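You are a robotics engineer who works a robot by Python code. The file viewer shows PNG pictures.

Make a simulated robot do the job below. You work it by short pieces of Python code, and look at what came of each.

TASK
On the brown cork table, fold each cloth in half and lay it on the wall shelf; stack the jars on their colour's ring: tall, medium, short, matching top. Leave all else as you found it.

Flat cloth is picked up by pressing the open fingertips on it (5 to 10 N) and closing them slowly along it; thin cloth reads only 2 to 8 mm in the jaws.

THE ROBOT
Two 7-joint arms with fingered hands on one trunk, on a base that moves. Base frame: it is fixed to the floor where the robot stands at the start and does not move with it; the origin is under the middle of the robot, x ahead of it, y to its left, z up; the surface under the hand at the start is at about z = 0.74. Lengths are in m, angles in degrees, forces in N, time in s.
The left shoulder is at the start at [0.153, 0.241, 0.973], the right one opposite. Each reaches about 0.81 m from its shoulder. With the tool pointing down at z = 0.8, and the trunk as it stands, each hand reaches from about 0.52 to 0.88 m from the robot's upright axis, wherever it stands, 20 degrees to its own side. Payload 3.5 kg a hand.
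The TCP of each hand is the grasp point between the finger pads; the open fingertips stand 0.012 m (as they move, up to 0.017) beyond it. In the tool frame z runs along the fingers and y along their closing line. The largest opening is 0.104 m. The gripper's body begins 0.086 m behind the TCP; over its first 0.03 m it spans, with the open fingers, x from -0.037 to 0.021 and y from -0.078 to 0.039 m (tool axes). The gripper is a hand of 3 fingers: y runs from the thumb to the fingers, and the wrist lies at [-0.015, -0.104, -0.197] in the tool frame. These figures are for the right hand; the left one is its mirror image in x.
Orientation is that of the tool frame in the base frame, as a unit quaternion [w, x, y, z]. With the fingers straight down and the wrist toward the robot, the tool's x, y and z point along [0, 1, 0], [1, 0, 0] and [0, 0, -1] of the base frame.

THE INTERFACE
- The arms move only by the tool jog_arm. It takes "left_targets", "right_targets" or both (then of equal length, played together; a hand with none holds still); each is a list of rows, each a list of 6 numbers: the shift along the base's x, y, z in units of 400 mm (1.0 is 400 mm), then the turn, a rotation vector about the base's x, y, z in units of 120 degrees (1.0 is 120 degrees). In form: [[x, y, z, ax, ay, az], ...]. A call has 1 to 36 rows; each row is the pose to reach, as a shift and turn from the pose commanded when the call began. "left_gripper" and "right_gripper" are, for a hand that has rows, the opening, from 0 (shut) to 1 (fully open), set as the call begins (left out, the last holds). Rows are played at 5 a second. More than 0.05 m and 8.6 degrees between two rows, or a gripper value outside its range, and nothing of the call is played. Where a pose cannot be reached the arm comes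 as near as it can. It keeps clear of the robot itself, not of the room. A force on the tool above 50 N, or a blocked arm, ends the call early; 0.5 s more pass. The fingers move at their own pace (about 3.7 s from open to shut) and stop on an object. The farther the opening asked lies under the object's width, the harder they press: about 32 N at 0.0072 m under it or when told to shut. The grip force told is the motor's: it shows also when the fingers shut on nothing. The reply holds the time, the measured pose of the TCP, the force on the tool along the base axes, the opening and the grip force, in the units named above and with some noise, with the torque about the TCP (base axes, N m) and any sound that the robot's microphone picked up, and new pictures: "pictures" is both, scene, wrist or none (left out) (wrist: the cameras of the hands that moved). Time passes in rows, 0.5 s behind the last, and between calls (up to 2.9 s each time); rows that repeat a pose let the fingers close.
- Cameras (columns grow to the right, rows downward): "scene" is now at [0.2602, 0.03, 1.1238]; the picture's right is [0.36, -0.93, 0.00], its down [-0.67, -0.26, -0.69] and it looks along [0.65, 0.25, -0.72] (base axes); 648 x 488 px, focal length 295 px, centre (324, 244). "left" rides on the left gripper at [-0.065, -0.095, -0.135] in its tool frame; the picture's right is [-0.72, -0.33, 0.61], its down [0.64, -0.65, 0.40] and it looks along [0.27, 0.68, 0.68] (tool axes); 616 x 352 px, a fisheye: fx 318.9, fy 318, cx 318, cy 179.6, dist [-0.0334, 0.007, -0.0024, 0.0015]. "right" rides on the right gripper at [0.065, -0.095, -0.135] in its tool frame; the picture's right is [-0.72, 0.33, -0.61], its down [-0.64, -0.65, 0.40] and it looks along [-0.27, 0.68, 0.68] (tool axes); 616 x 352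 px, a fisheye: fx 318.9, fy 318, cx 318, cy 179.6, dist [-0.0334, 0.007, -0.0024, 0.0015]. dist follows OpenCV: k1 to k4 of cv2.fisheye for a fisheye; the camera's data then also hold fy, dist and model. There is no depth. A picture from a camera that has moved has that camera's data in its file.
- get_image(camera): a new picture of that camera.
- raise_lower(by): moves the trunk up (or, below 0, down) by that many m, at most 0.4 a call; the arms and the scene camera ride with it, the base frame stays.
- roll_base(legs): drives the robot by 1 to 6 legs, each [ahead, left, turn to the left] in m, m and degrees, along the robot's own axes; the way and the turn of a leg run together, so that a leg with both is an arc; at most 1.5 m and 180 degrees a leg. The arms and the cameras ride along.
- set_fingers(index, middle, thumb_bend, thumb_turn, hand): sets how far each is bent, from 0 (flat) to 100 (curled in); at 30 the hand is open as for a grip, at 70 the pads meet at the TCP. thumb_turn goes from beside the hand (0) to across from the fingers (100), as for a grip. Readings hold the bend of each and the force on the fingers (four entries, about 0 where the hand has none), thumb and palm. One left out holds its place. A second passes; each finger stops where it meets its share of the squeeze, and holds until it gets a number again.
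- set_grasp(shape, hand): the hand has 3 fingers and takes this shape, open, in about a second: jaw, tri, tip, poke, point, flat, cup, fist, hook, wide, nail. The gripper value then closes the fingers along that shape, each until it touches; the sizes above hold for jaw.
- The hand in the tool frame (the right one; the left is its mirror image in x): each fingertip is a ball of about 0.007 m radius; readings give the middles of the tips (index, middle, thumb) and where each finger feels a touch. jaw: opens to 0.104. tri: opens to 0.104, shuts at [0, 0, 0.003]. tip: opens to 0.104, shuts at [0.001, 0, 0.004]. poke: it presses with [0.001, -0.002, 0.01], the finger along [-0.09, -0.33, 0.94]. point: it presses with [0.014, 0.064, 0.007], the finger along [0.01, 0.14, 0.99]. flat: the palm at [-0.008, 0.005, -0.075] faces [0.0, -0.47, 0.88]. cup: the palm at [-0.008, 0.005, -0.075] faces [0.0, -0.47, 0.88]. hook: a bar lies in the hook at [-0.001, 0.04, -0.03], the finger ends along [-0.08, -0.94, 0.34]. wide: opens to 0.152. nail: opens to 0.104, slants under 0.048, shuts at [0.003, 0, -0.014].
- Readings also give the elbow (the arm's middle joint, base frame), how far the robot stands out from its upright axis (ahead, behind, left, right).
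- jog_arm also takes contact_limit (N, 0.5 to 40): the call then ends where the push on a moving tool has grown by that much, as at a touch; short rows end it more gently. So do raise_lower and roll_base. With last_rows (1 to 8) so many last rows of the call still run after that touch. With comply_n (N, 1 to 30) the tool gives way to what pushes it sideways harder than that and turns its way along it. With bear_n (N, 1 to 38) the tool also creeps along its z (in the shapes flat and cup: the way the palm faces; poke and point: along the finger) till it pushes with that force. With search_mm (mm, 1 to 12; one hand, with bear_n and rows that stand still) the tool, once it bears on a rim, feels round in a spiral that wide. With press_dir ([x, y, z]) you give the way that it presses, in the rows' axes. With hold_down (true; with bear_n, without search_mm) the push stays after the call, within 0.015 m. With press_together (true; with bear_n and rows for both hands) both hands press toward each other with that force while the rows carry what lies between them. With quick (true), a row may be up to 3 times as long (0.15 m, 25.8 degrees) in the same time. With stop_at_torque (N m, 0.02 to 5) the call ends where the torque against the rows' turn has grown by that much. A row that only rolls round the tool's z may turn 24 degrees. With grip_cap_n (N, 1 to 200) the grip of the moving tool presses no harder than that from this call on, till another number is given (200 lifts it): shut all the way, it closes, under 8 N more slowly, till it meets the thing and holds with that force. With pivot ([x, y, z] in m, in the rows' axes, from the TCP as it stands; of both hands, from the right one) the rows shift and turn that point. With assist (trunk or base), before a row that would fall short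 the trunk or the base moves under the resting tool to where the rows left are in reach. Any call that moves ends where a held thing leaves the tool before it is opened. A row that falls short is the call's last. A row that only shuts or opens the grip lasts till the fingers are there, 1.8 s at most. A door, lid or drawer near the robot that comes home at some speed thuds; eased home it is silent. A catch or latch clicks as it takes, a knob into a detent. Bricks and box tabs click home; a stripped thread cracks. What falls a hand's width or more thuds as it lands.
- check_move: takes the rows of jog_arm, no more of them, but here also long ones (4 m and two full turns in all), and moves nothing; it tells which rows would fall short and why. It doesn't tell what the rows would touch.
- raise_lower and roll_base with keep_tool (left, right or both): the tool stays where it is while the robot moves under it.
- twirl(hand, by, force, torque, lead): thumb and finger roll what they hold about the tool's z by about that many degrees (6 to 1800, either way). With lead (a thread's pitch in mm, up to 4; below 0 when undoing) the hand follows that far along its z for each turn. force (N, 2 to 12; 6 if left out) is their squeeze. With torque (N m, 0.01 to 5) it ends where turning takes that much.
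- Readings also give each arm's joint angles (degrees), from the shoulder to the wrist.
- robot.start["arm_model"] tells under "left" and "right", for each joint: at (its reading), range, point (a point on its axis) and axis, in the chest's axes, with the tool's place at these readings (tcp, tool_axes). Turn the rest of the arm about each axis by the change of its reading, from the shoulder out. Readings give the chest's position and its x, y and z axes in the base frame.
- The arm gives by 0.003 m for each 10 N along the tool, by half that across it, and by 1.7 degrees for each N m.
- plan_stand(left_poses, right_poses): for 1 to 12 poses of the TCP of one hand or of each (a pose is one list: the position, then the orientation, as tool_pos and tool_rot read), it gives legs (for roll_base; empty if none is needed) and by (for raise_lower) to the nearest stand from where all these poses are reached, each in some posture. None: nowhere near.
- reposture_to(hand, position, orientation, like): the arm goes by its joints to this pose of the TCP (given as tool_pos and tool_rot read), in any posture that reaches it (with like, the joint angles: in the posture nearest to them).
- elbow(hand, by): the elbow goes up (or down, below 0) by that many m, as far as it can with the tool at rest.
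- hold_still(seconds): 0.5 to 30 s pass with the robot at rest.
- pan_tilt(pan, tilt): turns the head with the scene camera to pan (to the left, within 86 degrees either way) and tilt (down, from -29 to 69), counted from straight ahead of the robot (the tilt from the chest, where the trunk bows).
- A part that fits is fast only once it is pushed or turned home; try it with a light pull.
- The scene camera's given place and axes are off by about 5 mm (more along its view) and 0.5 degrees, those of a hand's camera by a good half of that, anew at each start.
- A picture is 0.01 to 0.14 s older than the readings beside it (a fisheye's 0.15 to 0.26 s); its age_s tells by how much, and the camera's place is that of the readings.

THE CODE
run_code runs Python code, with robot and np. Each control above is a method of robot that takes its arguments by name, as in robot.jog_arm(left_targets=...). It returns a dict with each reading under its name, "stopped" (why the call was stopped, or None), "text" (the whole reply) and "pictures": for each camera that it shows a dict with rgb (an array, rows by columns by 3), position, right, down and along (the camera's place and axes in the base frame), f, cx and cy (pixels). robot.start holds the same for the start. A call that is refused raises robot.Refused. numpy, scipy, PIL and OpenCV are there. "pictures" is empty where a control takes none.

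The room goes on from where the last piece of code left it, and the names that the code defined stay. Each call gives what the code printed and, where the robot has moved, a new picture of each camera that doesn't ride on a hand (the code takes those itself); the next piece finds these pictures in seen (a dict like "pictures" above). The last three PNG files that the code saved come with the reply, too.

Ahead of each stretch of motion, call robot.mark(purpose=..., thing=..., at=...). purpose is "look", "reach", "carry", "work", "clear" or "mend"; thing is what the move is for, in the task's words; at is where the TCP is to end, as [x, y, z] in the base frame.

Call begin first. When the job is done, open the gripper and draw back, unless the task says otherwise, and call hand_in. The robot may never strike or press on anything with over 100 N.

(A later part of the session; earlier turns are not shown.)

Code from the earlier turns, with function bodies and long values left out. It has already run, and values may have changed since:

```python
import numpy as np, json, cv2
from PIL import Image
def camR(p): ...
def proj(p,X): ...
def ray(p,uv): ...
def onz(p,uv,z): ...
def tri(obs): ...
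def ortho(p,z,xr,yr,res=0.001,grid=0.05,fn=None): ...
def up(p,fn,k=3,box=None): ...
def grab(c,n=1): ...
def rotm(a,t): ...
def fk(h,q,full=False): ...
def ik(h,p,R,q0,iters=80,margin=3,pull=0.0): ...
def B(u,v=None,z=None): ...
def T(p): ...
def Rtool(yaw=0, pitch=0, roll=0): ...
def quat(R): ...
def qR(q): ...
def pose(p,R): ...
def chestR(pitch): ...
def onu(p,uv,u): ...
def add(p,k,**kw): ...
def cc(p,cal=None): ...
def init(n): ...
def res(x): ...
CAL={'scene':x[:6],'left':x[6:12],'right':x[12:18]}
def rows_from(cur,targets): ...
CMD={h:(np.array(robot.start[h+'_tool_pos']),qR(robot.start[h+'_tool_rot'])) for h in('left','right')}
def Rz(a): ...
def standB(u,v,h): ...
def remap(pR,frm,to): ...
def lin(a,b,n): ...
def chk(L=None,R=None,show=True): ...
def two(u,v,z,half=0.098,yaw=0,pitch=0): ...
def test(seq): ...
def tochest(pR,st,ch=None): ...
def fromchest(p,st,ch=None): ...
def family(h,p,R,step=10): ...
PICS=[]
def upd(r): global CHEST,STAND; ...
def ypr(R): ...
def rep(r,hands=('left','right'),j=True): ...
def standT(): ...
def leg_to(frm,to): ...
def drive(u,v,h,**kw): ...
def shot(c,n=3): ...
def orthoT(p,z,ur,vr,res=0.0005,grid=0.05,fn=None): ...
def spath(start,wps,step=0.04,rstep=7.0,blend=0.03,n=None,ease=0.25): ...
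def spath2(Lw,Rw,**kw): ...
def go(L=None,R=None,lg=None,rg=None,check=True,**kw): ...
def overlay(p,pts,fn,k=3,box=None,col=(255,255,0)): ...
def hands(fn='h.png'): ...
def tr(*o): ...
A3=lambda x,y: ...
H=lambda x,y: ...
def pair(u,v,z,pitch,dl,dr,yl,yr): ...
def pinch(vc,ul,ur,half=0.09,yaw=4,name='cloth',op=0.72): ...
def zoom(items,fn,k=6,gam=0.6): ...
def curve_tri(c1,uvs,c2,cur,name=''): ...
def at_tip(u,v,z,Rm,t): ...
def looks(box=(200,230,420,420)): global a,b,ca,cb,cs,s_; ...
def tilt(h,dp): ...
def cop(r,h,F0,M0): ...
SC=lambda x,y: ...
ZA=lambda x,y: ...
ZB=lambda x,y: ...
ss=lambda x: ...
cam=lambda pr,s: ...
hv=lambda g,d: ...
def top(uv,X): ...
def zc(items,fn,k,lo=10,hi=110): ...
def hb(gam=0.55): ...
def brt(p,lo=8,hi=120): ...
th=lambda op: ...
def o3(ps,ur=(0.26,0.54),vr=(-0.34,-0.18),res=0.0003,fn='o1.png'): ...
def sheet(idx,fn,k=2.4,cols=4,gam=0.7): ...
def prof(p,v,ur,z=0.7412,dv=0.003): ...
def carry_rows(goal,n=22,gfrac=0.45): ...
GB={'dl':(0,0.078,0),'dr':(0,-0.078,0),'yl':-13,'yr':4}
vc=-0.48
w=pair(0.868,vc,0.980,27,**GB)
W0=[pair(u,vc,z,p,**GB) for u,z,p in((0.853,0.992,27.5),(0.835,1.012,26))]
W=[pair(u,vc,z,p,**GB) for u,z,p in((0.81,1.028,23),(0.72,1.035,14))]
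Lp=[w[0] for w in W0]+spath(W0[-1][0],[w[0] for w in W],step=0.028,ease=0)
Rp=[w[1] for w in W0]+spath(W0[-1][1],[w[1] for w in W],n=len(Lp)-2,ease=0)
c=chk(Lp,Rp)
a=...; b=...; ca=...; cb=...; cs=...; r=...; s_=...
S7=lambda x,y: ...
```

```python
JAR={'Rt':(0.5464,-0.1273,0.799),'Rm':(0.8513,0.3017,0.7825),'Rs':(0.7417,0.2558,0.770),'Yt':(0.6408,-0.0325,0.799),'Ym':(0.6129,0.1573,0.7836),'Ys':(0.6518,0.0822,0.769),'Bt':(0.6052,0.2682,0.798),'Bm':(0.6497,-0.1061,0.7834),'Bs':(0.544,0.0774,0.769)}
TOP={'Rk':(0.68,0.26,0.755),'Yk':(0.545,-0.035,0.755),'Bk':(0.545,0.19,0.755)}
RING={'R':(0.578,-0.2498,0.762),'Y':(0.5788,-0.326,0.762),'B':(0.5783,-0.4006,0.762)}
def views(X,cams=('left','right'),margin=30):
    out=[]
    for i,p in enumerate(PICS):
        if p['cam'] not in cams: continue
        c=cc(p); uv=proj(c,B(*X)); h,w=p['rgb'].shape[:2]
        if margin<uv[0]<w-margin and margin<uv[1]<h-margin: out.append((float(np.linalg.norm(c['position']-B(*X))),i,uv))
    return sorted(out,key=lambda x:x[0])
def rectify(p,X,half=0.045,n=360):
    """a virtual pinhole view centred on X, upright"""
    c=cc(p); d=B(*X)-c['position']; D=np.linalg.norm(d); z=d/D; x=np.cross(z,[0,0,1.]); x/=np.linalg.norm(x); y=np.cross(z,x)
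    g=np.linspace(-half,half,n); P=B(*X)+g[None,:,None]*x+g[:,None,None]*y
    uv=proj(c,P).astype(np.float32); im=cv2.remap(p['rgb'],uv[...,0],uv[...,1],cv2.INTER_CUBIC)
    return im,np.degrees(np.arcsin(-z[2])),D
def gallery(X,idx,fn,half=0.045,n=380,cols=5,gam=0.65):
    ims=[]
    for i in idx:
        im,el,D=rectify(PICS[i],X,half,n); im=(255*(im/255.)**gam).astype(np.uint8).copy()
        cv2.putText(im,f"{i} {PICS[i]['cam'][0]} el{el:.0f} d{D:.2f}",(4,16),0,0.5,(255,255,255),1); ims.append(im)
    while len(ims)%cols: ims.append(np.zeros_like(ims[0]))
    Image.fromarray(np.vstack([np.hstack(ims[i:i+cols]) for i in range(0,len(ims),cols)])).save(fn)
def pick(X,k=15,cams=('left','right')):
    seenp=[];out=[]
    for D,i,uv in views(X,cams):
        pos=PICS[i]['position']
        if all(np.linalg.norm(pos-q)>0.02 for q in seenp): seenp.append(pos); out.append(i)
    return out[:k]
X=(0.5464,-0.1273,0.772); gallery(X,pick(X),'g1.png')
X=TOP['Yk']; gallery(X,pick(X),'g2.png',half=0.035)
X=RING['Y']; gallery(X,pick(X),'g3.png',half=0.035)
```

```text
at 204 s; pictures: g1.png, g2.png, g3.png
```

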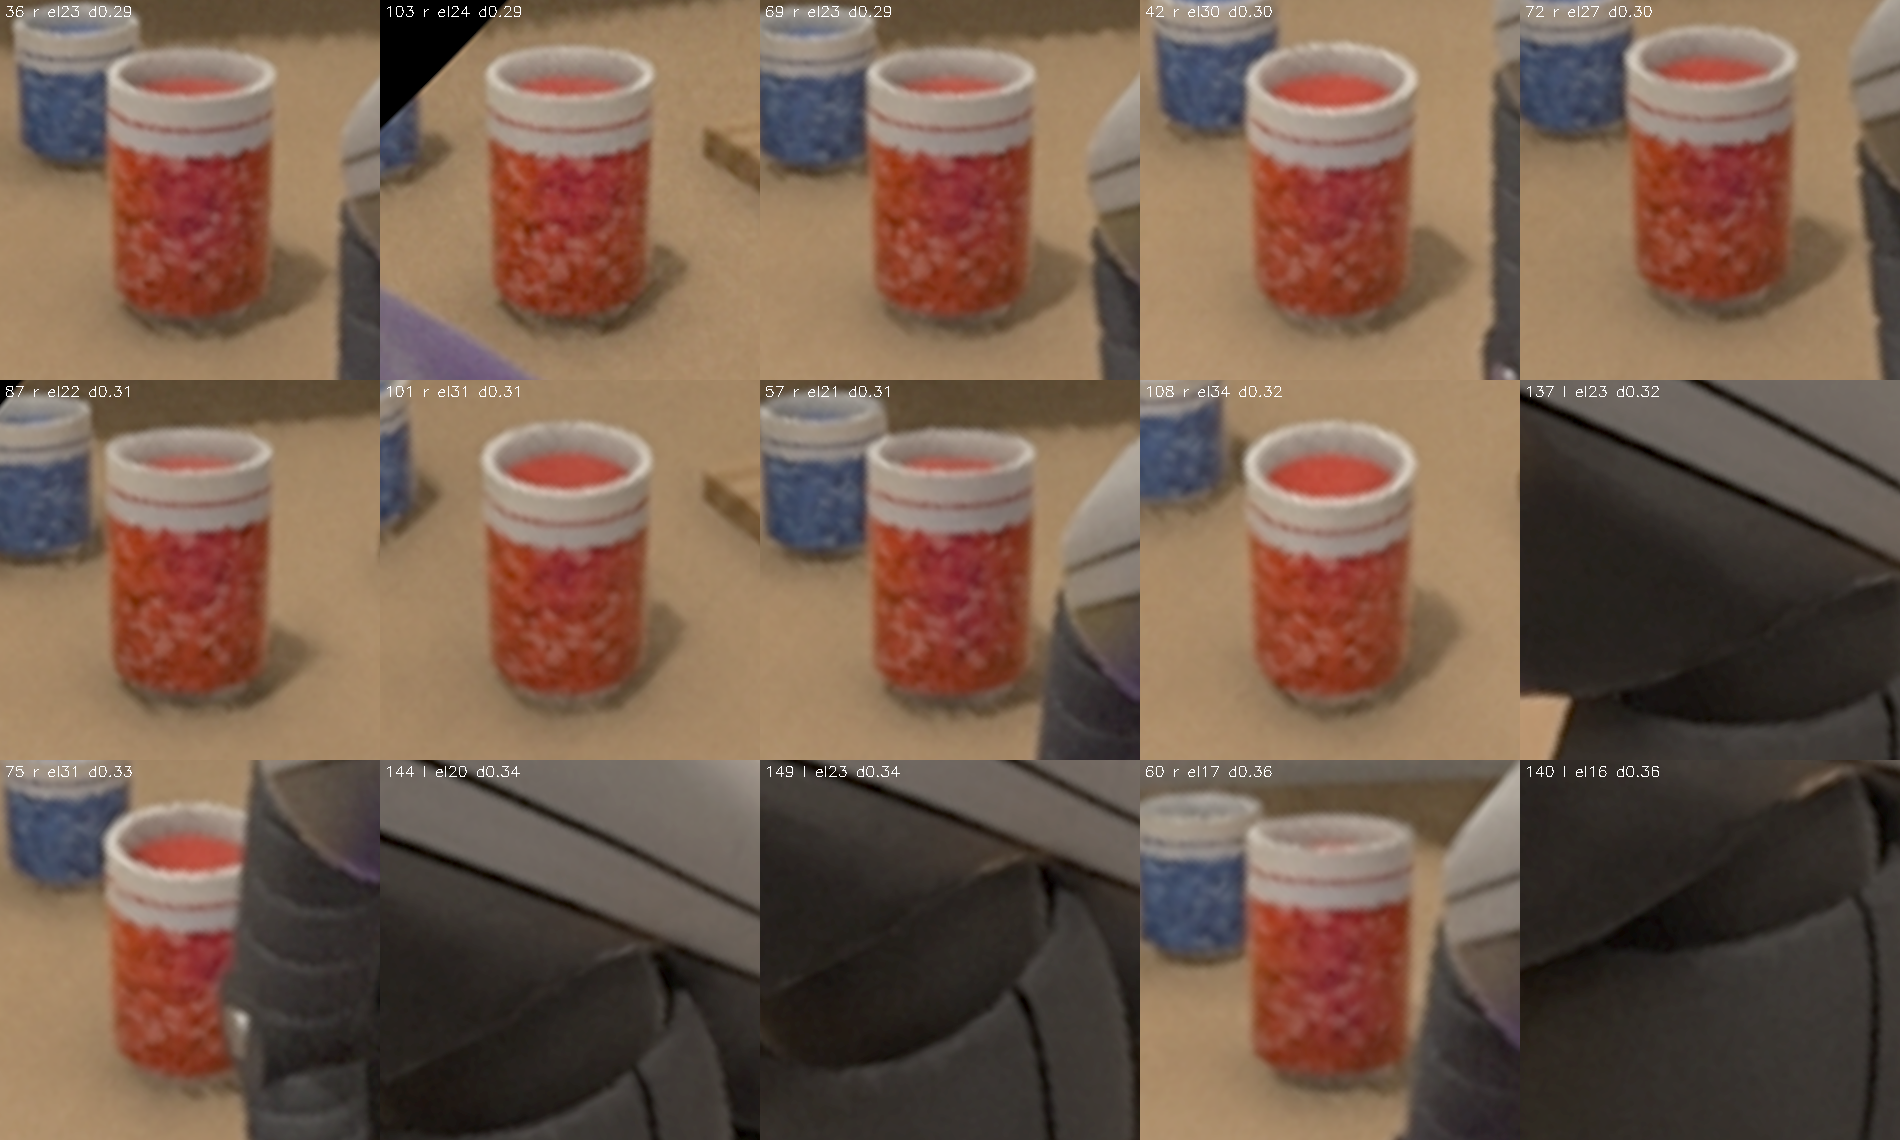

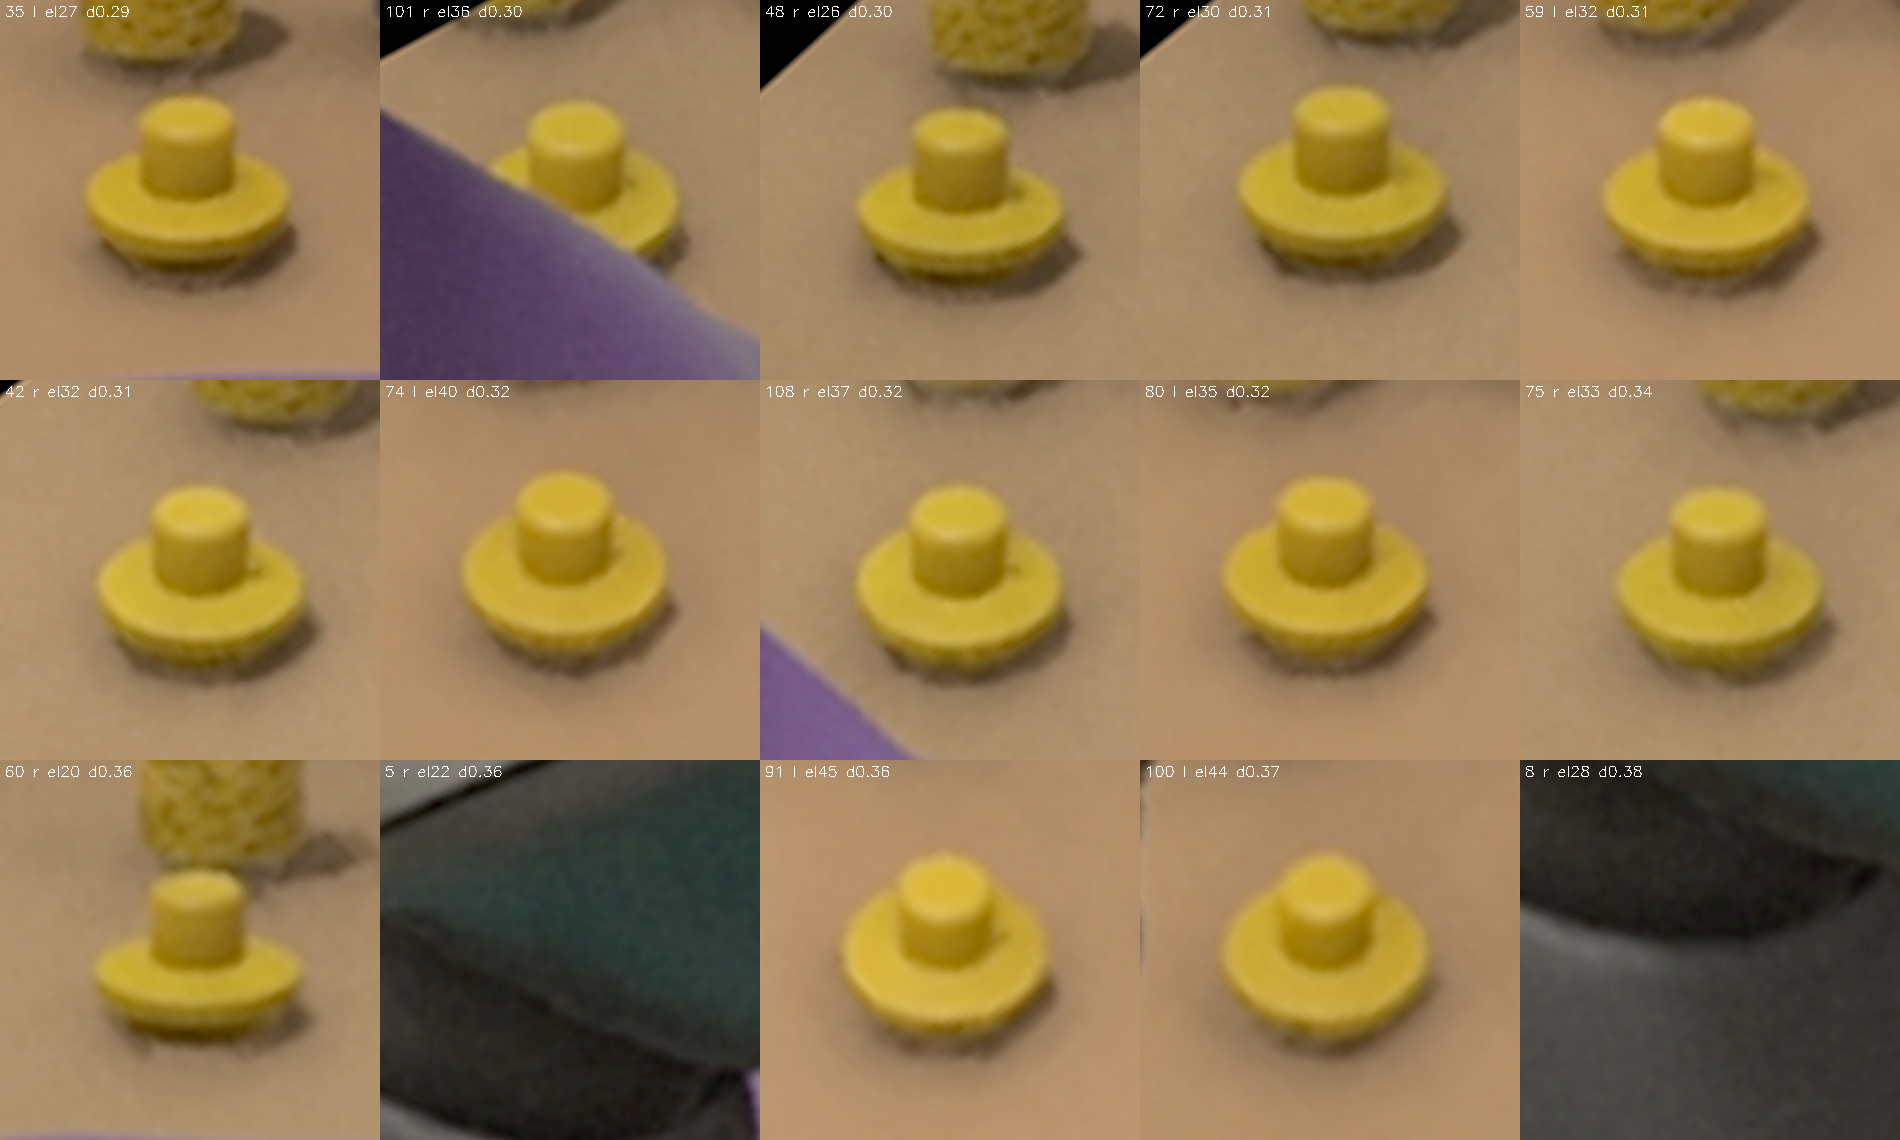

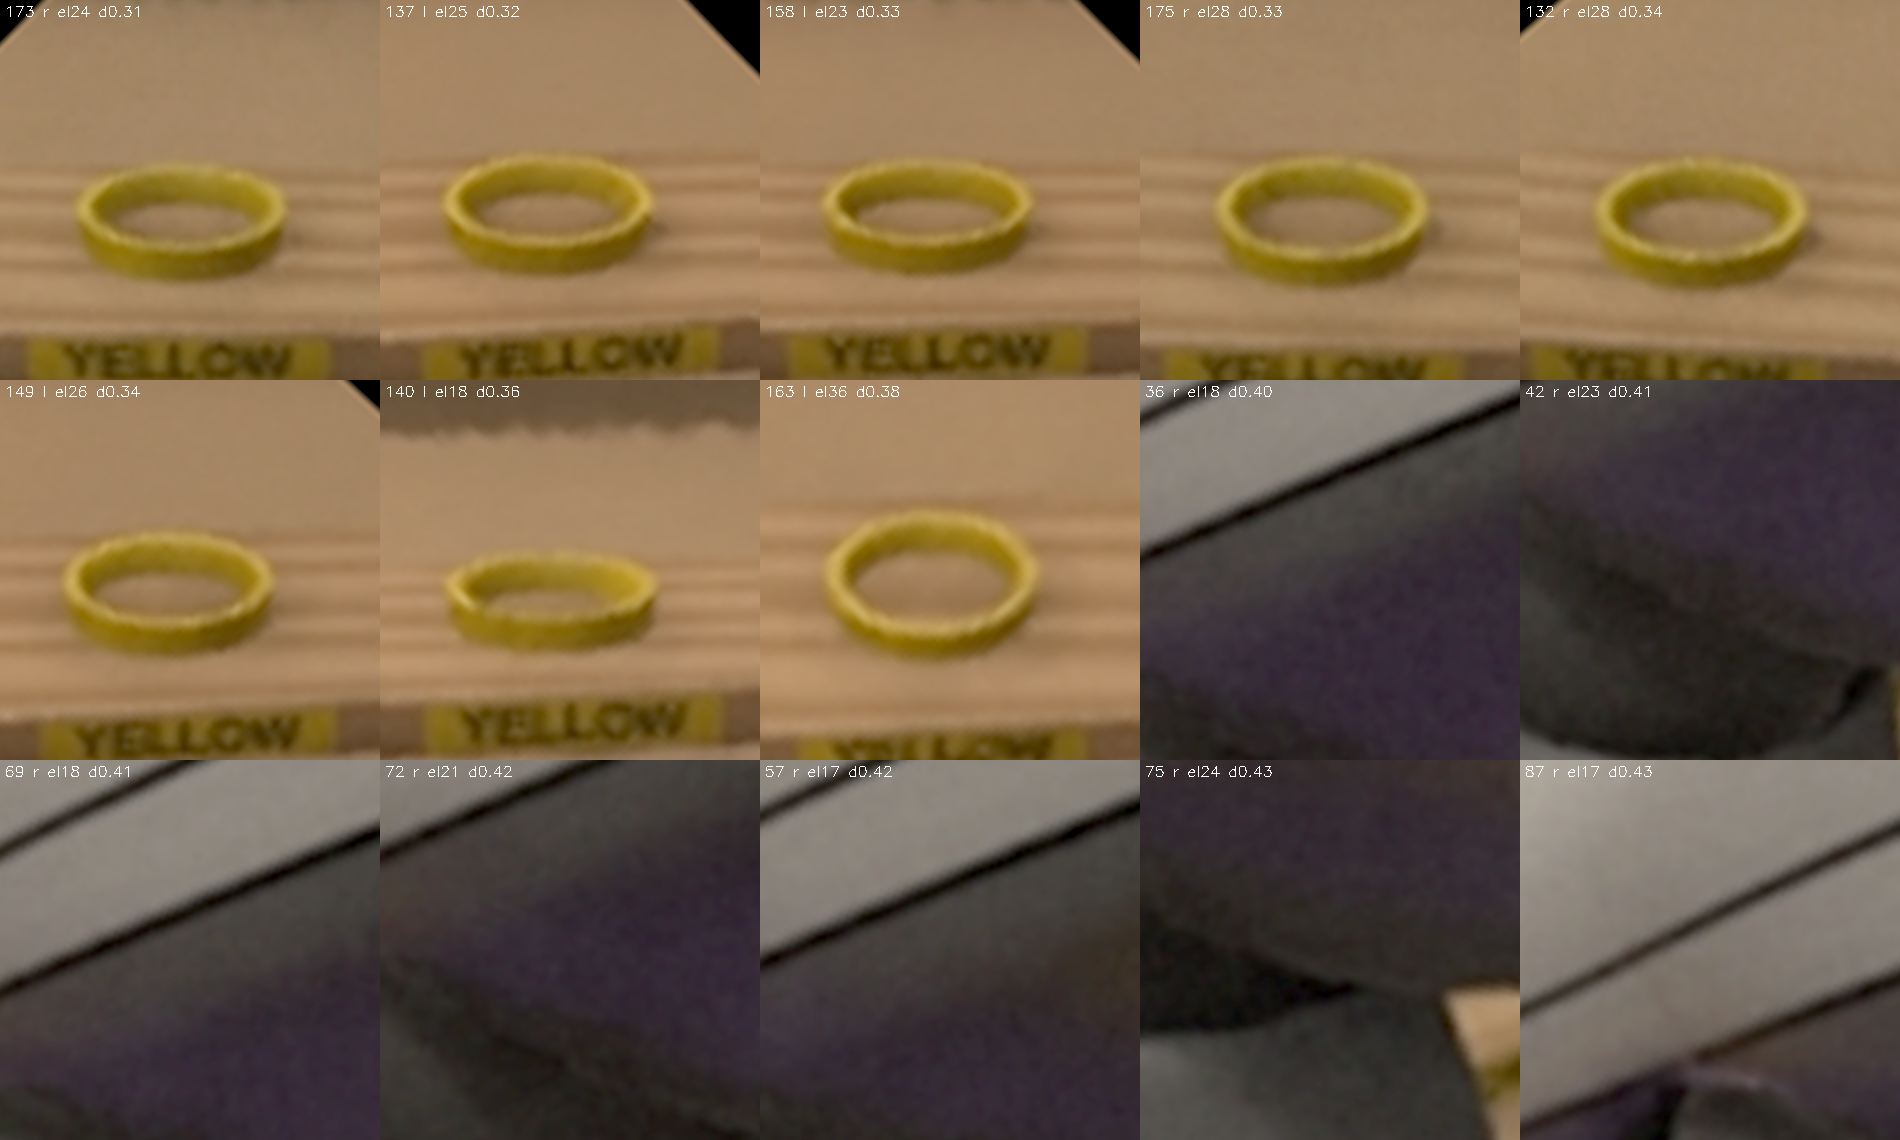

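```python
from scipy.optimize import least_squares
from scipy.ndimage import map_coordinates, gaussian_filter1d
DIM={'Ro':0.019,'Ri':0.0165,'d':0.006,'rk':0.009,'hk':0.014}
def circ(C,r,th,z=0,ax=None):
    P=np.stack([r*np.cos(th),r*np.sin(th),np.zeros_like(th)+z],-1)
    return C+(P if ax is None else P@ax.T)
def edges(kind,C,cpos,H=0.03,dim=None,ax=None,N=36):
    """points, and a second point a little to the outside, for the strong edges of a jar, ring or top whose top centre is C"""
    D=dim or DIM; v=cpos-C; v=v if ax is None else v@ax
    a0=np.arctan2(v[1],v[0]); el=np.arctan2(v[2],np.hypot(v[0],v[1])); P=[];Tg=[];lab=[]
    def arc(r,z,c,half,n,l):
        th=a0+c+np.linspace(-half,half,n); P.append(circ(C,r,th,z,ax)); Tg.append(circ(C,r,th+0.01,z,ax)); lab.extend([l]*n)
    def sides(r,z0,z1,n,l):
        da=np.arccos(r/np.hypot(v[0],v[1])); zs=np.linspace(z0,z1,n)
        for s in(1,-1):
            th=np.full(n,a0+s*da); P.append(circ(C,r,th,zs,ax)); Tg.append(circ(C,r,th,zs-s*0.0002*(-1),ax)); lab.extend([l]*n)
    if kind in('jar','ring'):
        arc(D['Ro'],0,np.pi,np.radians(85),N,'far')
        q=D['d']/np.tan(el)/(2*D['Ri'])
        if q<0.85:
            h=np.arccos(q)*0.8; arc(D['Ri'],0,0,h,N*2//3,'lip'); arc(D['Ri'],-D['d'],np.pi,h,N*2//3,'floor')
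        if kind=='jar': sides(D['Ro'],-0.001,-0.005,4,'side')
        else: arc(D['Ro'],-D['d'],0,np.radians(80),N,'foot')
    if kind=='top':
        arc(D['Ro'],-D['hk'],np.radians(105),np.radians(28),10,'disc'); arc(D['Ro'],-D['hk'],-np.radians(105),np.radians(28),10,'disc')
        if D['hk']/np.tan(el)+D['rk']>D['Ro']+0.002: arc(D['rk'],0,np.pi,np.radians(45),10,'knob')
        else: arc(D['Ro'],-D['hk'],np.pi,np.radians(45),14,'disc')
    return np.vstack(P),np.vstack(Tg),np.array(lab)
def find(p,uv,nrm,w=3.0,dark=None):
    """strongest colour step along each normal, to a fraction of a pixel"""
    s=np.arange(-w-1.5,w+1.51,0.25); xy=(uv[:,None,:]+s[None,:,None]*nrm[:,None,:]).astype(np.float32)
    img=p.setdefault('lin',(p['rgb'].astype(np.float32)))
    pr=cv2.remap(img,xy[...,0],xy[...,1],cv2.INTER_CUBIC)
    g=gaussian_filter1d(pr,2.0,axis=1,order=1)*4; m=np.linalg.norm(g,axis=2)
    wgt=np.exp(-0.5*(s/(w*1.0))**2); mm=m*wgt; mm[:,abs(s)>w]=0
    pk=(m[:,1:-1]>=m[:,:-2])&(m[:,1:-1]>=m[:,2:]); mm[:,1:-1]*=pk
    k=mm.argmax(1).clip(1,len(s)-2); i=np.arange(len(uv)); y0,y1,y2=m[i,k-1],m[i,k],m[i,k+1]
    off=s[k]+0.25*0.5*(y0-y2)/np.minimum(y0-2*y1+y2,-1e-6)
    h,w_=img.shape[:2]; ok=(mm.max(1)>0)&(y1>6)&(uv[:,0]>6)&(uv[:,0]<w_-6)&(uv[:,1]>6)&(uv[:,1]<h-6)
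    if dark: ok&=pr.max(2).min(1)>dark
    return off,y1,ok
def fit(p,kind,C0,free='ray',dim=None,ax=None,w=(4,2.5,1.5,1.5),dark=45,cal=None,mask=None,ret=False):
    c=cc(p,cal); C=np.array(C0,float); d=C-c['position']; d/=np.linalg.norm(d)
    if free=='ray': e1=np.cross(d,[0,0,1.]); e1/=np.linalg.norm(e1); Bs=np.stack([e1,np.cross(d,e1)])
    elif free=='xy': Bs=np.eye(3)[:2]
    else: Bs=np.eye(3)
    for ww in w:
        P,Tg,lab=edges(kind,C,c['position'],dim=dim,ax=ax); uv=proj(c,P); t=proj(c,Tg)-uv; t/=np.linalg.norm(t,axis=1)[:,None]; n=np.stack([-t[:,1],t[:,0]],1)
        off,st,ok=find(p,uv,n,ww,dark)
        if mask is not None: ok&=mask(P,uv)
        if ok.sum()<12: return None
        J=np.stack([((proj(c,P+1e-4*b_)-uv)*n).sum(1)/1e-4 for b_ in Bs],1); x=np.zeros(len(Bs))
        for it in range(8):
            e=off-J@x; wt=ok/(1+(e/(0.25*ww if it>2 else ww))**2); x=np.linalg.solve((J*wt[:,None]).T@J+np.eye(len(Bs))*1e3,(J*wt[:,None]).T@off)
        C=C+x@Bs
    e=off-J@x; inl=ok&(abs(e)<0.6)
    out={'C':C,'uv':proj(c,C),'n':int(inl.sum()),'frac':inl.sum()/len(ok),'rms':float(np.sqrt((e[inl]**2).mean())) if inl.any() else 9,'pts':uv+off[:,None]*n,'model':uv+(J@x)[:,None]*n,'ok':ok,'inl':inl,'lab':lab,'e':e,'nrm':n,
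         'sd':np.sqrt(np.diag(np.linalg.inv((J[inl].T@J[inl])+np.eye(len(Bs))*1e3)))*0.3}
    return out
def show(p,fs,fn='f.png',k=8,pad=14,gam=0.7):
    pts=np.vstack([f['model'] for f in fs]); x0,y0=np.maximum(pts.min(0)-pad,0).astype(int); x1,y1=(pts.max(0)+pad).astype(int)
    im=(255*(p['rgb'][y0:y1,x0:x1]/255.)**gam).astype(np.uint8); im=cv2.resize(im,None,fx=k,fy=k,interpolation=cv2.INTER_CUBIC)
    for f in fs:
        for m_,q,ok,inl in zip(f['model'],f['pts'],f['ok'],f['inl']):
            cv2.circle(im,tuple(((m_-[x0,y0]+0.5)*k).astype(int)),1,(0,0,0),-1)
            if ok: cv2.circle(im,tuple(((q-[x0,y0]+0.5)*k).astype(int)),2,(0,255,0) if inl else (255,0,255),1)
    if fn: Image.fromarray(im).save(fn)
    return im
def tile(ims,fn,cols=4):
    h=max(i.shape[0] for i in ims); w=max(i.shape[1] for i in ims); ims=[np.pad(i,((0,h-i.shape[0]),(0,w-i.shape[1]),(0,0))) for i in ims]
    while len(ims)%cols: ims.append(np.zeros_like(ims[0]))
    Image.fromarray(np.vstack([np.hstack(ims[i:i+cols]) for i in range(0,len(ims),cols)])).save(fn)
ims=[]
for i,kind,X in((108,'jar',JAR['Rt']),(101,'jar',JAR['Rt']),(100,'jar',JAR['Rt']),(100,'jar',JAR['Yt']),(163,'ring',RING['Y']),(175,'ring',RING['B']),(100,'top',(0.545,-0.035,0.764)),(35,'top',(0.545,-0.035,0.764))):
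    f=fit(PICS[i],kind,B(*X))
    if f is None: print(i,'none'); continue
    print(i,kind,np.round(T(f['C']),4),f['n'],round(f['rms'],2),{l:round(float(np.median(f['e'][(f['lab']==l)&f['ok']])),2) for l in set(f['lab'][f['ok']])}); ims.append(show(PICS[i],[f],None,k=7,pad=10))
tile(ims,'f.png')
```

```text
108 jar [ 0.5474 -0.1277  0.8009] 66 0.22 {np.str_('lip'): 0.06, np.str_('side'): -0.09, np.str_('floor'): -1.27, np.str_('far'): 0.13}
101 jar [ 0.5477 -0.1272  0.8013] 66 0.17 {np.str_('lip'): 0.0, np.str_('side'): -0.07, np.str_('floor'): -1.27, np.str_('far'): 0.14}
100 jar [ 0.5493 -0.1255  0.8015] 67 0.19 {np.str_('lip'): 0.03, np.str_('side'): 0.02, np.str_('floor'): -1.2, np.str_('far'): 0.21}
100 jar [ 0.6427 -0.0316  0.8021] 61 0.19 {np.str_('lip'): -0.09, np.str_('side'): -0.06, np.str_('floor'): -1.27, np.str_('far'): 0.08}
163 ring [ 0.5778 -0.3239  0.7604] 65 0.27 {np.str_('lip'): 0.18, np.str_('foot'): -1.06, np.str_('floor'): 0.23, np.str_('far'): -0.16}
175 ring [ 0.5769 -0.3997  0.7591] 76 0.28 {np.str_('lip'): 0.28, np.str_('foot'): -0.59, np.str_('floor'): -0.11, np.str_('far'): 0.04}
100 top [ 0.5479 -0.0345  0.767 ] 30 0.3 {np.str_('disc'): -0.27, np.str_('knob'): 0.23}
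35 top [ 0.544  -0.0354  0.762 ] 12 0.32 {np.str_('disc'): 0.1, np.str_('knob'): 0.13}
at 204 s; pictures: f.png
```

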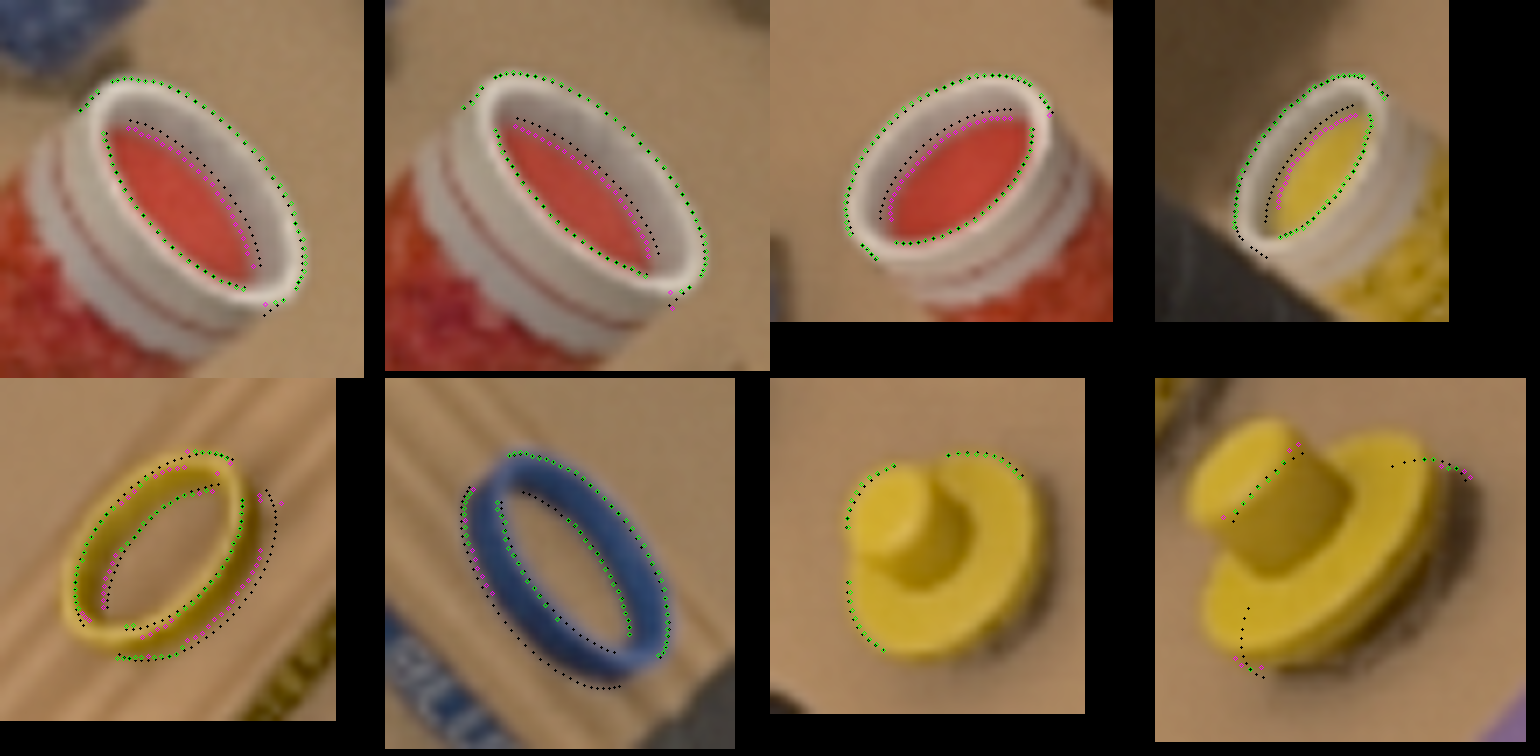

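```python
import inspect
from PIL import Image
p=shot('scene')
Image.fromarray(np.clip(p['rgb'],0,255).astype(np.uint8)).resize((1296,976),Image.LANCZOS).save('s.png')
```

```text
at 204 s; pictures: s.png
```

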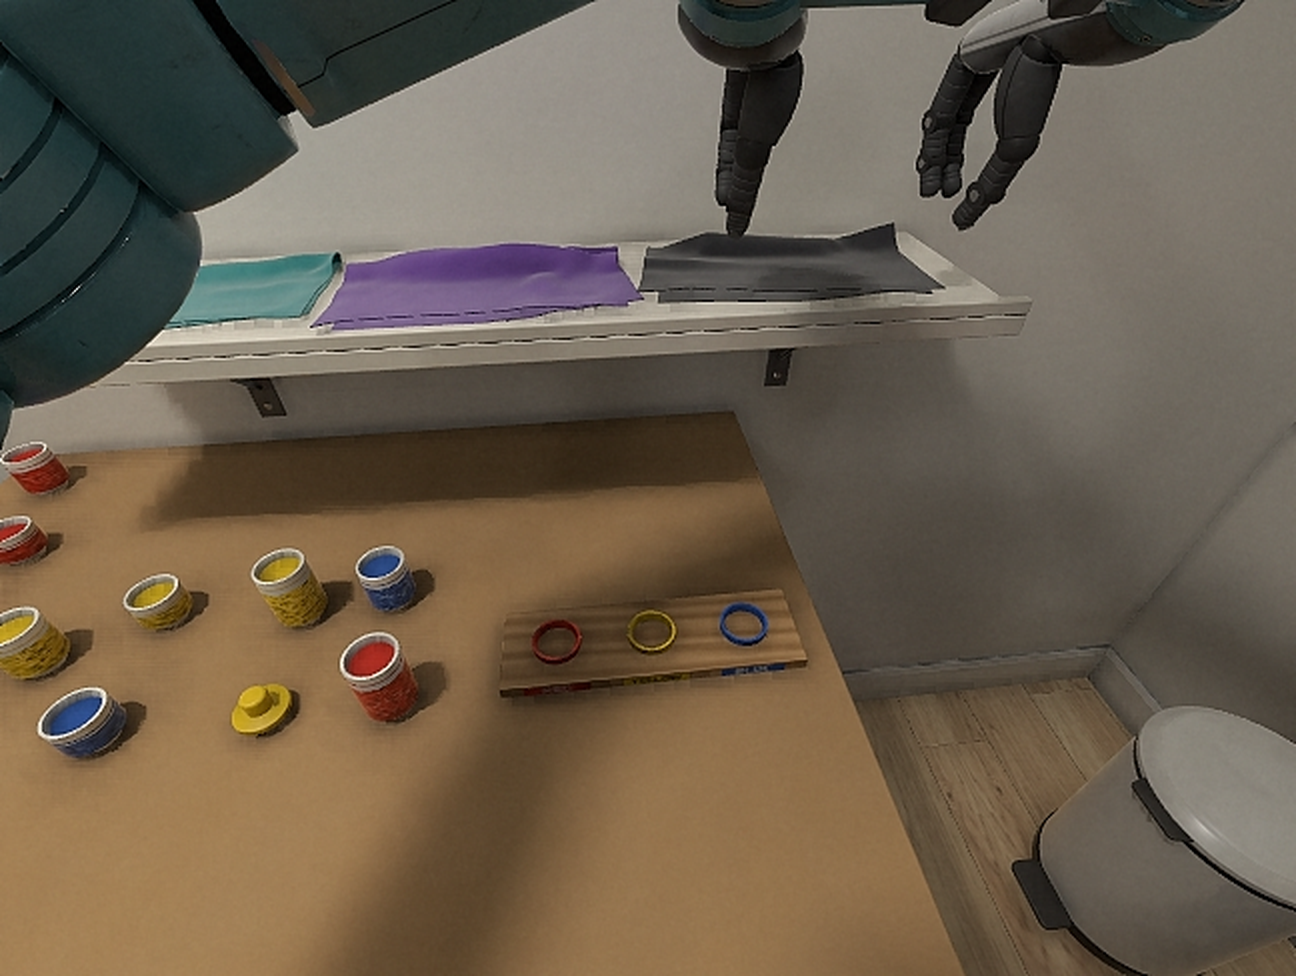

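```python
import time
OBJ={k:('jar',B(v[0]+0.001,v[1],v[2]+0.0015)) for k,v in JAR.items()}
OBJ.update({'r'+k:('ring',B(v[0],v[1],0.760)) for k,v in RING.items()})
DJ=dict(DIM,d=0.0075); DR=dict(DIM,d=0.0052)
# distinct pictures
def distinct():
    idx=[];sp=[]
    for i,p in enumerate(PICS):
        key=np.r_[p['position'],0.1*np.array(p['along'])]
        if all(c!=p['cam'] or np.linalg.norm(key-q)>0.008 for c,q in sp): sp.append((p['cam'],key)); idx.append(i)
    return idx
IDX=distinct(); print(len(IDX),[ (c,sum(PICS[i]['cam']==c for i in IDX)) for c in CAL])
def collect(idx,OBJ,w=(4,2.5,1.5,1.5),fr=0.6,cal=None):
    obs=[]
    for i in idx:
        p=PICS[i]; c=cc(p,cal); h,w_=p['rgb'].shape[:2]
        for k,(kind,C) in OBJ.items():
            uv=proj(c,C); D=np.linalg.norm(C-c['position'])
            if not(15<uv[0]<w_-15 and 15<uv[1]<h-15) or D>0.62: continue
            if (C-c['position'])@c['along']<0.3*D: continue
            try: f=fit(p,kind,C,dim=DJ if kind=='jar' else DR,w=w,cal=cal)
            except Exception as e: f=None
            if f and f['frac']>fr: obs.append((i,k,f,D))
    return obs
t0=time.time(); OBS=collect(IDX,OBJ); print(len(OBS),time.time()-t0)
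from collections import Counter
print(Counter((o[1],PICS[o[0]]['cam']) for o in OBS))
print(sorted(set(tuple(np.round(PICS[o[0]]['stand'],3)) for o in OBS)))
```

```text
85 [('scene', 6), ('left', 35), ('right', 44)]
150 1.354456901550293
Counter({('Rt', 'right'): 22, ('Bm', 'right'): 16, ('Yt', 'left'): 11, ('rR', 'left'): 9, ('rY', 'left'): 8, ('Yt', 'right'): 7, ('Ym', 'right'): 6, ('rY', 'right'): 6, ('Bt', 'left'): 5, ('Rt', 'scene'): 5, ('Bs', 'scene'): 4, ('Ys', 'right'): 4, ('rR', 'right'): 4, ('Bm', 'left'): 4, ('Rs', 'left'): 3, ('Ys', 'left'): 3, ('Bt', 'right'): 3, ('Bs', 'right'): 3, ('Yt', 'scene'): 3, ('Bm', 'scene'): 3, ('Rt', 'left'): 3, ('rB', 'right'): 3, ('Rm', 'left'): 2, ('Rs', 'right'): 2, ('Ym', 'scene'): 2, ('Ys', 'scene'): 2, ('Ym', 'left'): 1, ('Bs', 'left'): 1, ('Rs', 'scene'): 1, ('Bt', 'scene'): 1, ('Rm', 'right'): 1, ('rR', 'scene'): 1, ('rB', 'left'): 1})
[(np.float64(-0.2), np.float64(0.115), np.float64(13.2)), (np.float64(-0.15), np.float64(-0.14), np.float64(13.6)), (np.float64(-0.149), np.float64(-0.14), np.float64(13.6)), (np.float64(-0.115), np.float64(-0.28), np.float64(13.6)), (np.float64(-0.115), np.float64(-0.279), np.float64(13.6)), (np.float64(0.014), np.float64(0.06), np.float64(13.3)), (np.float64(0.015), np.float64(0.063), np.float64(13.3)), (np.float64(0.075), np.float64(-0.19), np.float64(13.3)), (np.float64(0.083), np.float64(-0.244), np.float64(2.9))]
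at 204 s; pictures: none, as the robot has not moved
```

```python
from scipy.optimize import least_squares
from scipy.sparse import lil_matrix
def edges2(kind,C,cpos,dim,dim0,C0):
    # same sampling as with (dim0,C0), but moved with (dim,C)
    v=cpos-C0; a0=np.arctan2(v[1],v[0]); el=np.arctan2(v[2],np.hypot(v[0],v[1])); P=[]; N=36; D=dim
    def arc(r,z,c,half,n): P.append(circ(C,r,a0+c+np.linspace(-half,half,n),z,None))
    arc(D['Ro'],0,np.pi,np.radians(85),N)
    q=dim0['d']/np.tan(el)/(2*dim0['Ri'])
    if q<0.85:
        h=np.arccos(q)*0.8; arc(D['Ri'],0,0,h,N*2//3); arc(D['Ri'],-D['d'],np.pi,h,N*2//3)
    if kind=='jar':
        da=np.arccos(dim0['Ro']/np.hypot(v[0],v[1])); zs=np.linspace(-0.001,-0.005,4)
        for s in(1,-1): P.append(circ(C,D['Ro'],np.full(4,a0+s*da),zs,None))
    else: arc(D['Ro'],-D['d'],0,np.radians(80),N)
    return np.vstack(P)
def bundle(OBS,OBJ,CAL0,DJ,DR,prior={'scene':(0.009,0.005),'left':(0.005,0.003),'right':(0.005,0.003)}):
    keys=list(OBJ); cams=['scene','left','right']; 
    pics=sorted(set(o[0] for o in OBS)); 
    x0=np.r_[np.concatenate([OBJ[k][1] for k in keys]),np.concatenate([CAL0[c] for c in cams]),DJ['Ro'],DJ['Ri'],DJ['d'],DR['Ro'],DR['Ri'],DR['d'],np.zeros(3*len(pics))]
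    n1=3*len(keys); n2=n1+18; n3=n2+6
    data=[]
    for i,k,f,D in OBS:
        kind=OBJ[k][0]; d0=DJ if kind=='jar' else DR; c=cc(PICS[i],CAL0)
        P=edges2(kind,f['C'],c['position'],d0,d0,f['C'])
        if len(P)!=len(f['pts']): continue
        m=f['ok']&(abs(f['e'])<1.0); data.append((i,k,kind,f,m,d0,c['position']))
    def res1(x,dd):
        i,k,kind,f,m,d0,cp=dd; j=keys.index(k); cal={c:x[n1+6*a:n1+6*a+6] for a,c in enumerate(cams)}
        dm=dict(zip(('Ro','Ri','d'),x[n2:n2+3] if kind=='jar' else x[n2+3:n2+6]))
        c=cc(PICS[i],cal); a=pics.index(i); c['position']=c['position']+x[n3+3*a:n3+3*a+3]
        uv=proj(c,edges2(kind,x[3*j:3*j+3],cp,dm,d0,f['C']))
        return (((f['pts']-uv)*f['nrm']).sum(1))[m]/0.6
    x=x0.copy()
    for it in range(4):
        Hs=np.zeros((len(x),len(x))); g=np.zeros(len(x)); allr=[]
        for dd in data:
            i,k,kind=dd[:3]; j=keys.index(k); a=cams.index(PICS[i]['cam']); b=pics.index(i)
            ids=np.r_[3*j:3*j+3,n1+6*a:n1+6*a+6,(n2 if kind=='jar' else n2+3)+np.arange(3),n3+3*b:n3+3*b+3]
            r=res1(x,dd); J=np.stack([(res1(x+np.eye(len(x))[q]*1e-5,dd)-r)/1e-5 for q in ids],1)
            wt=1/(1+(r*0.6/(2.0 if it==0 else 0.6))**2); Hs[np.ix_(ids,ids)]+=(J*wt[:,None]).T@J; g[ids]+=(J*wt[:,None]).T@r; allr.append(r*0.6)
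        pw=np.zeros(len(x)); pm=np.zeros(len(x))
        for a,c in enumerate(cams): pw[n1+6*a:n1+6*a+3]=1/prior[c][0]**2; pw[n1+6*a+3:n1+6*a+6]=1/prior[c][1]**2
        pw[n3:]=1/0.0006**2; pw[:n1]=1/0.02**2; pm[:n1]=x0[:n1]
        Hs+=np.diag(pw); g+=pw*(x-pm); x=x-np.linalg.solve(Hs,g)
    sd=np.sqrt(np.diag(np.linalg.inv(Hs)))
    O={k:(OBJ[k][0],x[3*j:3*j+3]) for j,k in enumerate(keys)}; cal={c:x[n1+6*a:n1+6*a+6] for a,c in enumerate(cams)}
    print('rms',np.sqrt(np.mean(np.concatenate(allr)**2)),'dims',np.round(x[n2:n3]*1000,2))
    for j,k in enumerate(keys): print(k,np.round(T(O[k][1]),4),np.round(sd[3*j:3*j+3]*1000,1))
    for a,c in enumerate(cams): print(c,np.round(cal[c],4),np.round(sd[n1+6*a:n1+6*a+6],4))
    dp=x[n3:].reshape(-1,3); print('pic shifts rms mm',np.round(dp.std(0)*1000,2), 'max',np.round(abs(dp).max()*1000,2))
    return O,cal,dict(DJ,**dict(zip(('Ro','Ri','d'),x[n2:n2+3]))),dict(DR,**dict(zip(('Ro','Ri','d'),x[n2+3:n2+6]))),dict(zip(pics,dp))
t0=time.time(); O1,C1,DJ1,DR1,DP=bundle(OBS,OBJ,CAL,DJ,DR); print(time.time()-t0)
```

```text
rms 0.30500245103810103 dims [19.18 16.26  7.21 18.33 17.09  6.  ]
Rt [ 0.5465 -0.1307  0.7989] [0.6 0.9 1.2]
Rm [0.8532 0.2988 0.7805] [0.8 1.1 1.3]
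Rs [0.7434 0.2523 0.7705] [0.7 1.  1.2]
Yt [ 0.6405 -0.0367  0.7986] [0.6 1.  1.2]
Ym [0.6124 0.153  0.7842] [0.7 1.  1.2]
Ys [0.6501 0.0776 0.7705] [0.7 1.  1.2]
Bt [0.6047 0.2635 0.7982] [0.7 1.  1.2]
Bm [ 0.6495 -0.1093  0.7846] [0.6 1.  1.2]
Bs [0.5427 0.0734 0.7709] [0.6 1.  1.2]
rR [ 0.5764 -0.2527  0.7568] [0.6 1.  1.2]
rY [ 0.5797 -0.3277  0.7549] [0.7 1.  1.2]
rB [ 0.5787 -0.403   0.7563] [1.  1.  1.3]
scene [-0.0003  0.0066 -0.002   0.0027 -0.0062 -0.0081] [0.0011 0.001  0.0005 0.001  0.0011 0.0009]
left [-0.0017 -0.0006 -0.0041  0.004   0.0021 -0.0022] [0.0008 0.0008 0.0005 0.001  0.0009 0.0009]
right [-0.0007 -0.0016 -0.002  -0.0006  0.0037  0.0023] [0.0007 0.0007 0.0005 0.001  0.0009 0.0008]
pic shifts rms mm [0.61 0.36 0.7 ] max 4.0
1.8399434089660645
at 204 s; pictures: none, as the robot has not moved
```

```python
ro=sorted([o for o in OBS if o[1][0]=='r'],key=lambda o:o[3])
print([(o[0],o[1],round(o[3],3),round(o[2]['frac'],2),round(o[2]['rms'],2)) for o in ro])
tile([show(PICS[o[0]],[o[2]],None,k=7,pad=10) for o in ro[:12]],'f.png',4)
```

```text
[(170, 'rY', np.float64(0.314), np.float64(0.83), 0.28), (137, 'rY', np.float64(0.316), np.float64(0.8), 0.31), (137, 'rR', np.float64(0.316), np.float64(0.72), 0.29), (170, 'rB', np.float64(0.321), np.float64(0.62), 0.35), (128, 'rR', np.float64(0.326), np.float64(0.84), 0.3), (167, 'rY', np.float64(0.326), np.float64(0.84), 0.28), (128, 'rY', np.float64(0.327), np.float64(0.86), 0.24), (144, 'rY', np.float64(0.328), np.float64(0.9), 0.26), (144, 'rR', np.float64(0.329), np.float64(0.92), 0.3), (175, 'rY', np.float64(0.332), np.float64(0.78), 0.28), (167, 'rB', np.float64(0.333), np.float64(0.61), 0.28), (155, 'rY', np.float64(0.336), np.float64(0.91), 0.26), (149, 'rY', np.float64(0.336), np.float64(0.87),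 0.29), (129, 'rY', np.float64(0.336), np.float64(0.78), 0.34), (149, 'rR', np.float64(0.337), np.float64(0.92), 0.29), (175, 'rB', np.float64(0.337), np.float64(0.62), 0.3), (161, 'rY', np.float64(0.338), np.float64(0.85), 0.29), (155, 'rR', np.float64(0.34), np.float64(0.96), 0.29), (161, 'rR', np.float64(0.342), np.float64(0.88), 0.3), (164, 'rY', np.float64(0.347), np.float64(0.62), 0.28), (140, 'rR', np.float64(0.356), np.float64(0.63), 0.3), (140, 'rY', np.float64(0.357), np.float64(0.91), 0.24), (140, 'rB', np.float64(0.372), np.float64(0.65), 0.29), (163, 'rY', np.float64(0.378), np.float64(0.65), 0.28), (103, 'rR', np.float64(0.383), np.float64(0.9), 0.25), (101, 'rR', np.float64(0.4), np.float64(0.86), 0.26), (100, 'rR', np.float64(0.462), np.float64(0.92), 0.3), (34, 'rR', np.float64(0.492), np.float64(0.82), 0.32), (111, 'rY', np.float64(0.512), np.float64(0.74), 0.32), (33, 'rR', np.float64(0.525), np.float64(0.92), 0.31), (18, 'rR', np.float64(0.589), np.float64(0.98), 0.21), (127, 'rR', np.float64(0.618), np.float64(0.74), 0.24)]
at 204 s; pictures: f.png
```

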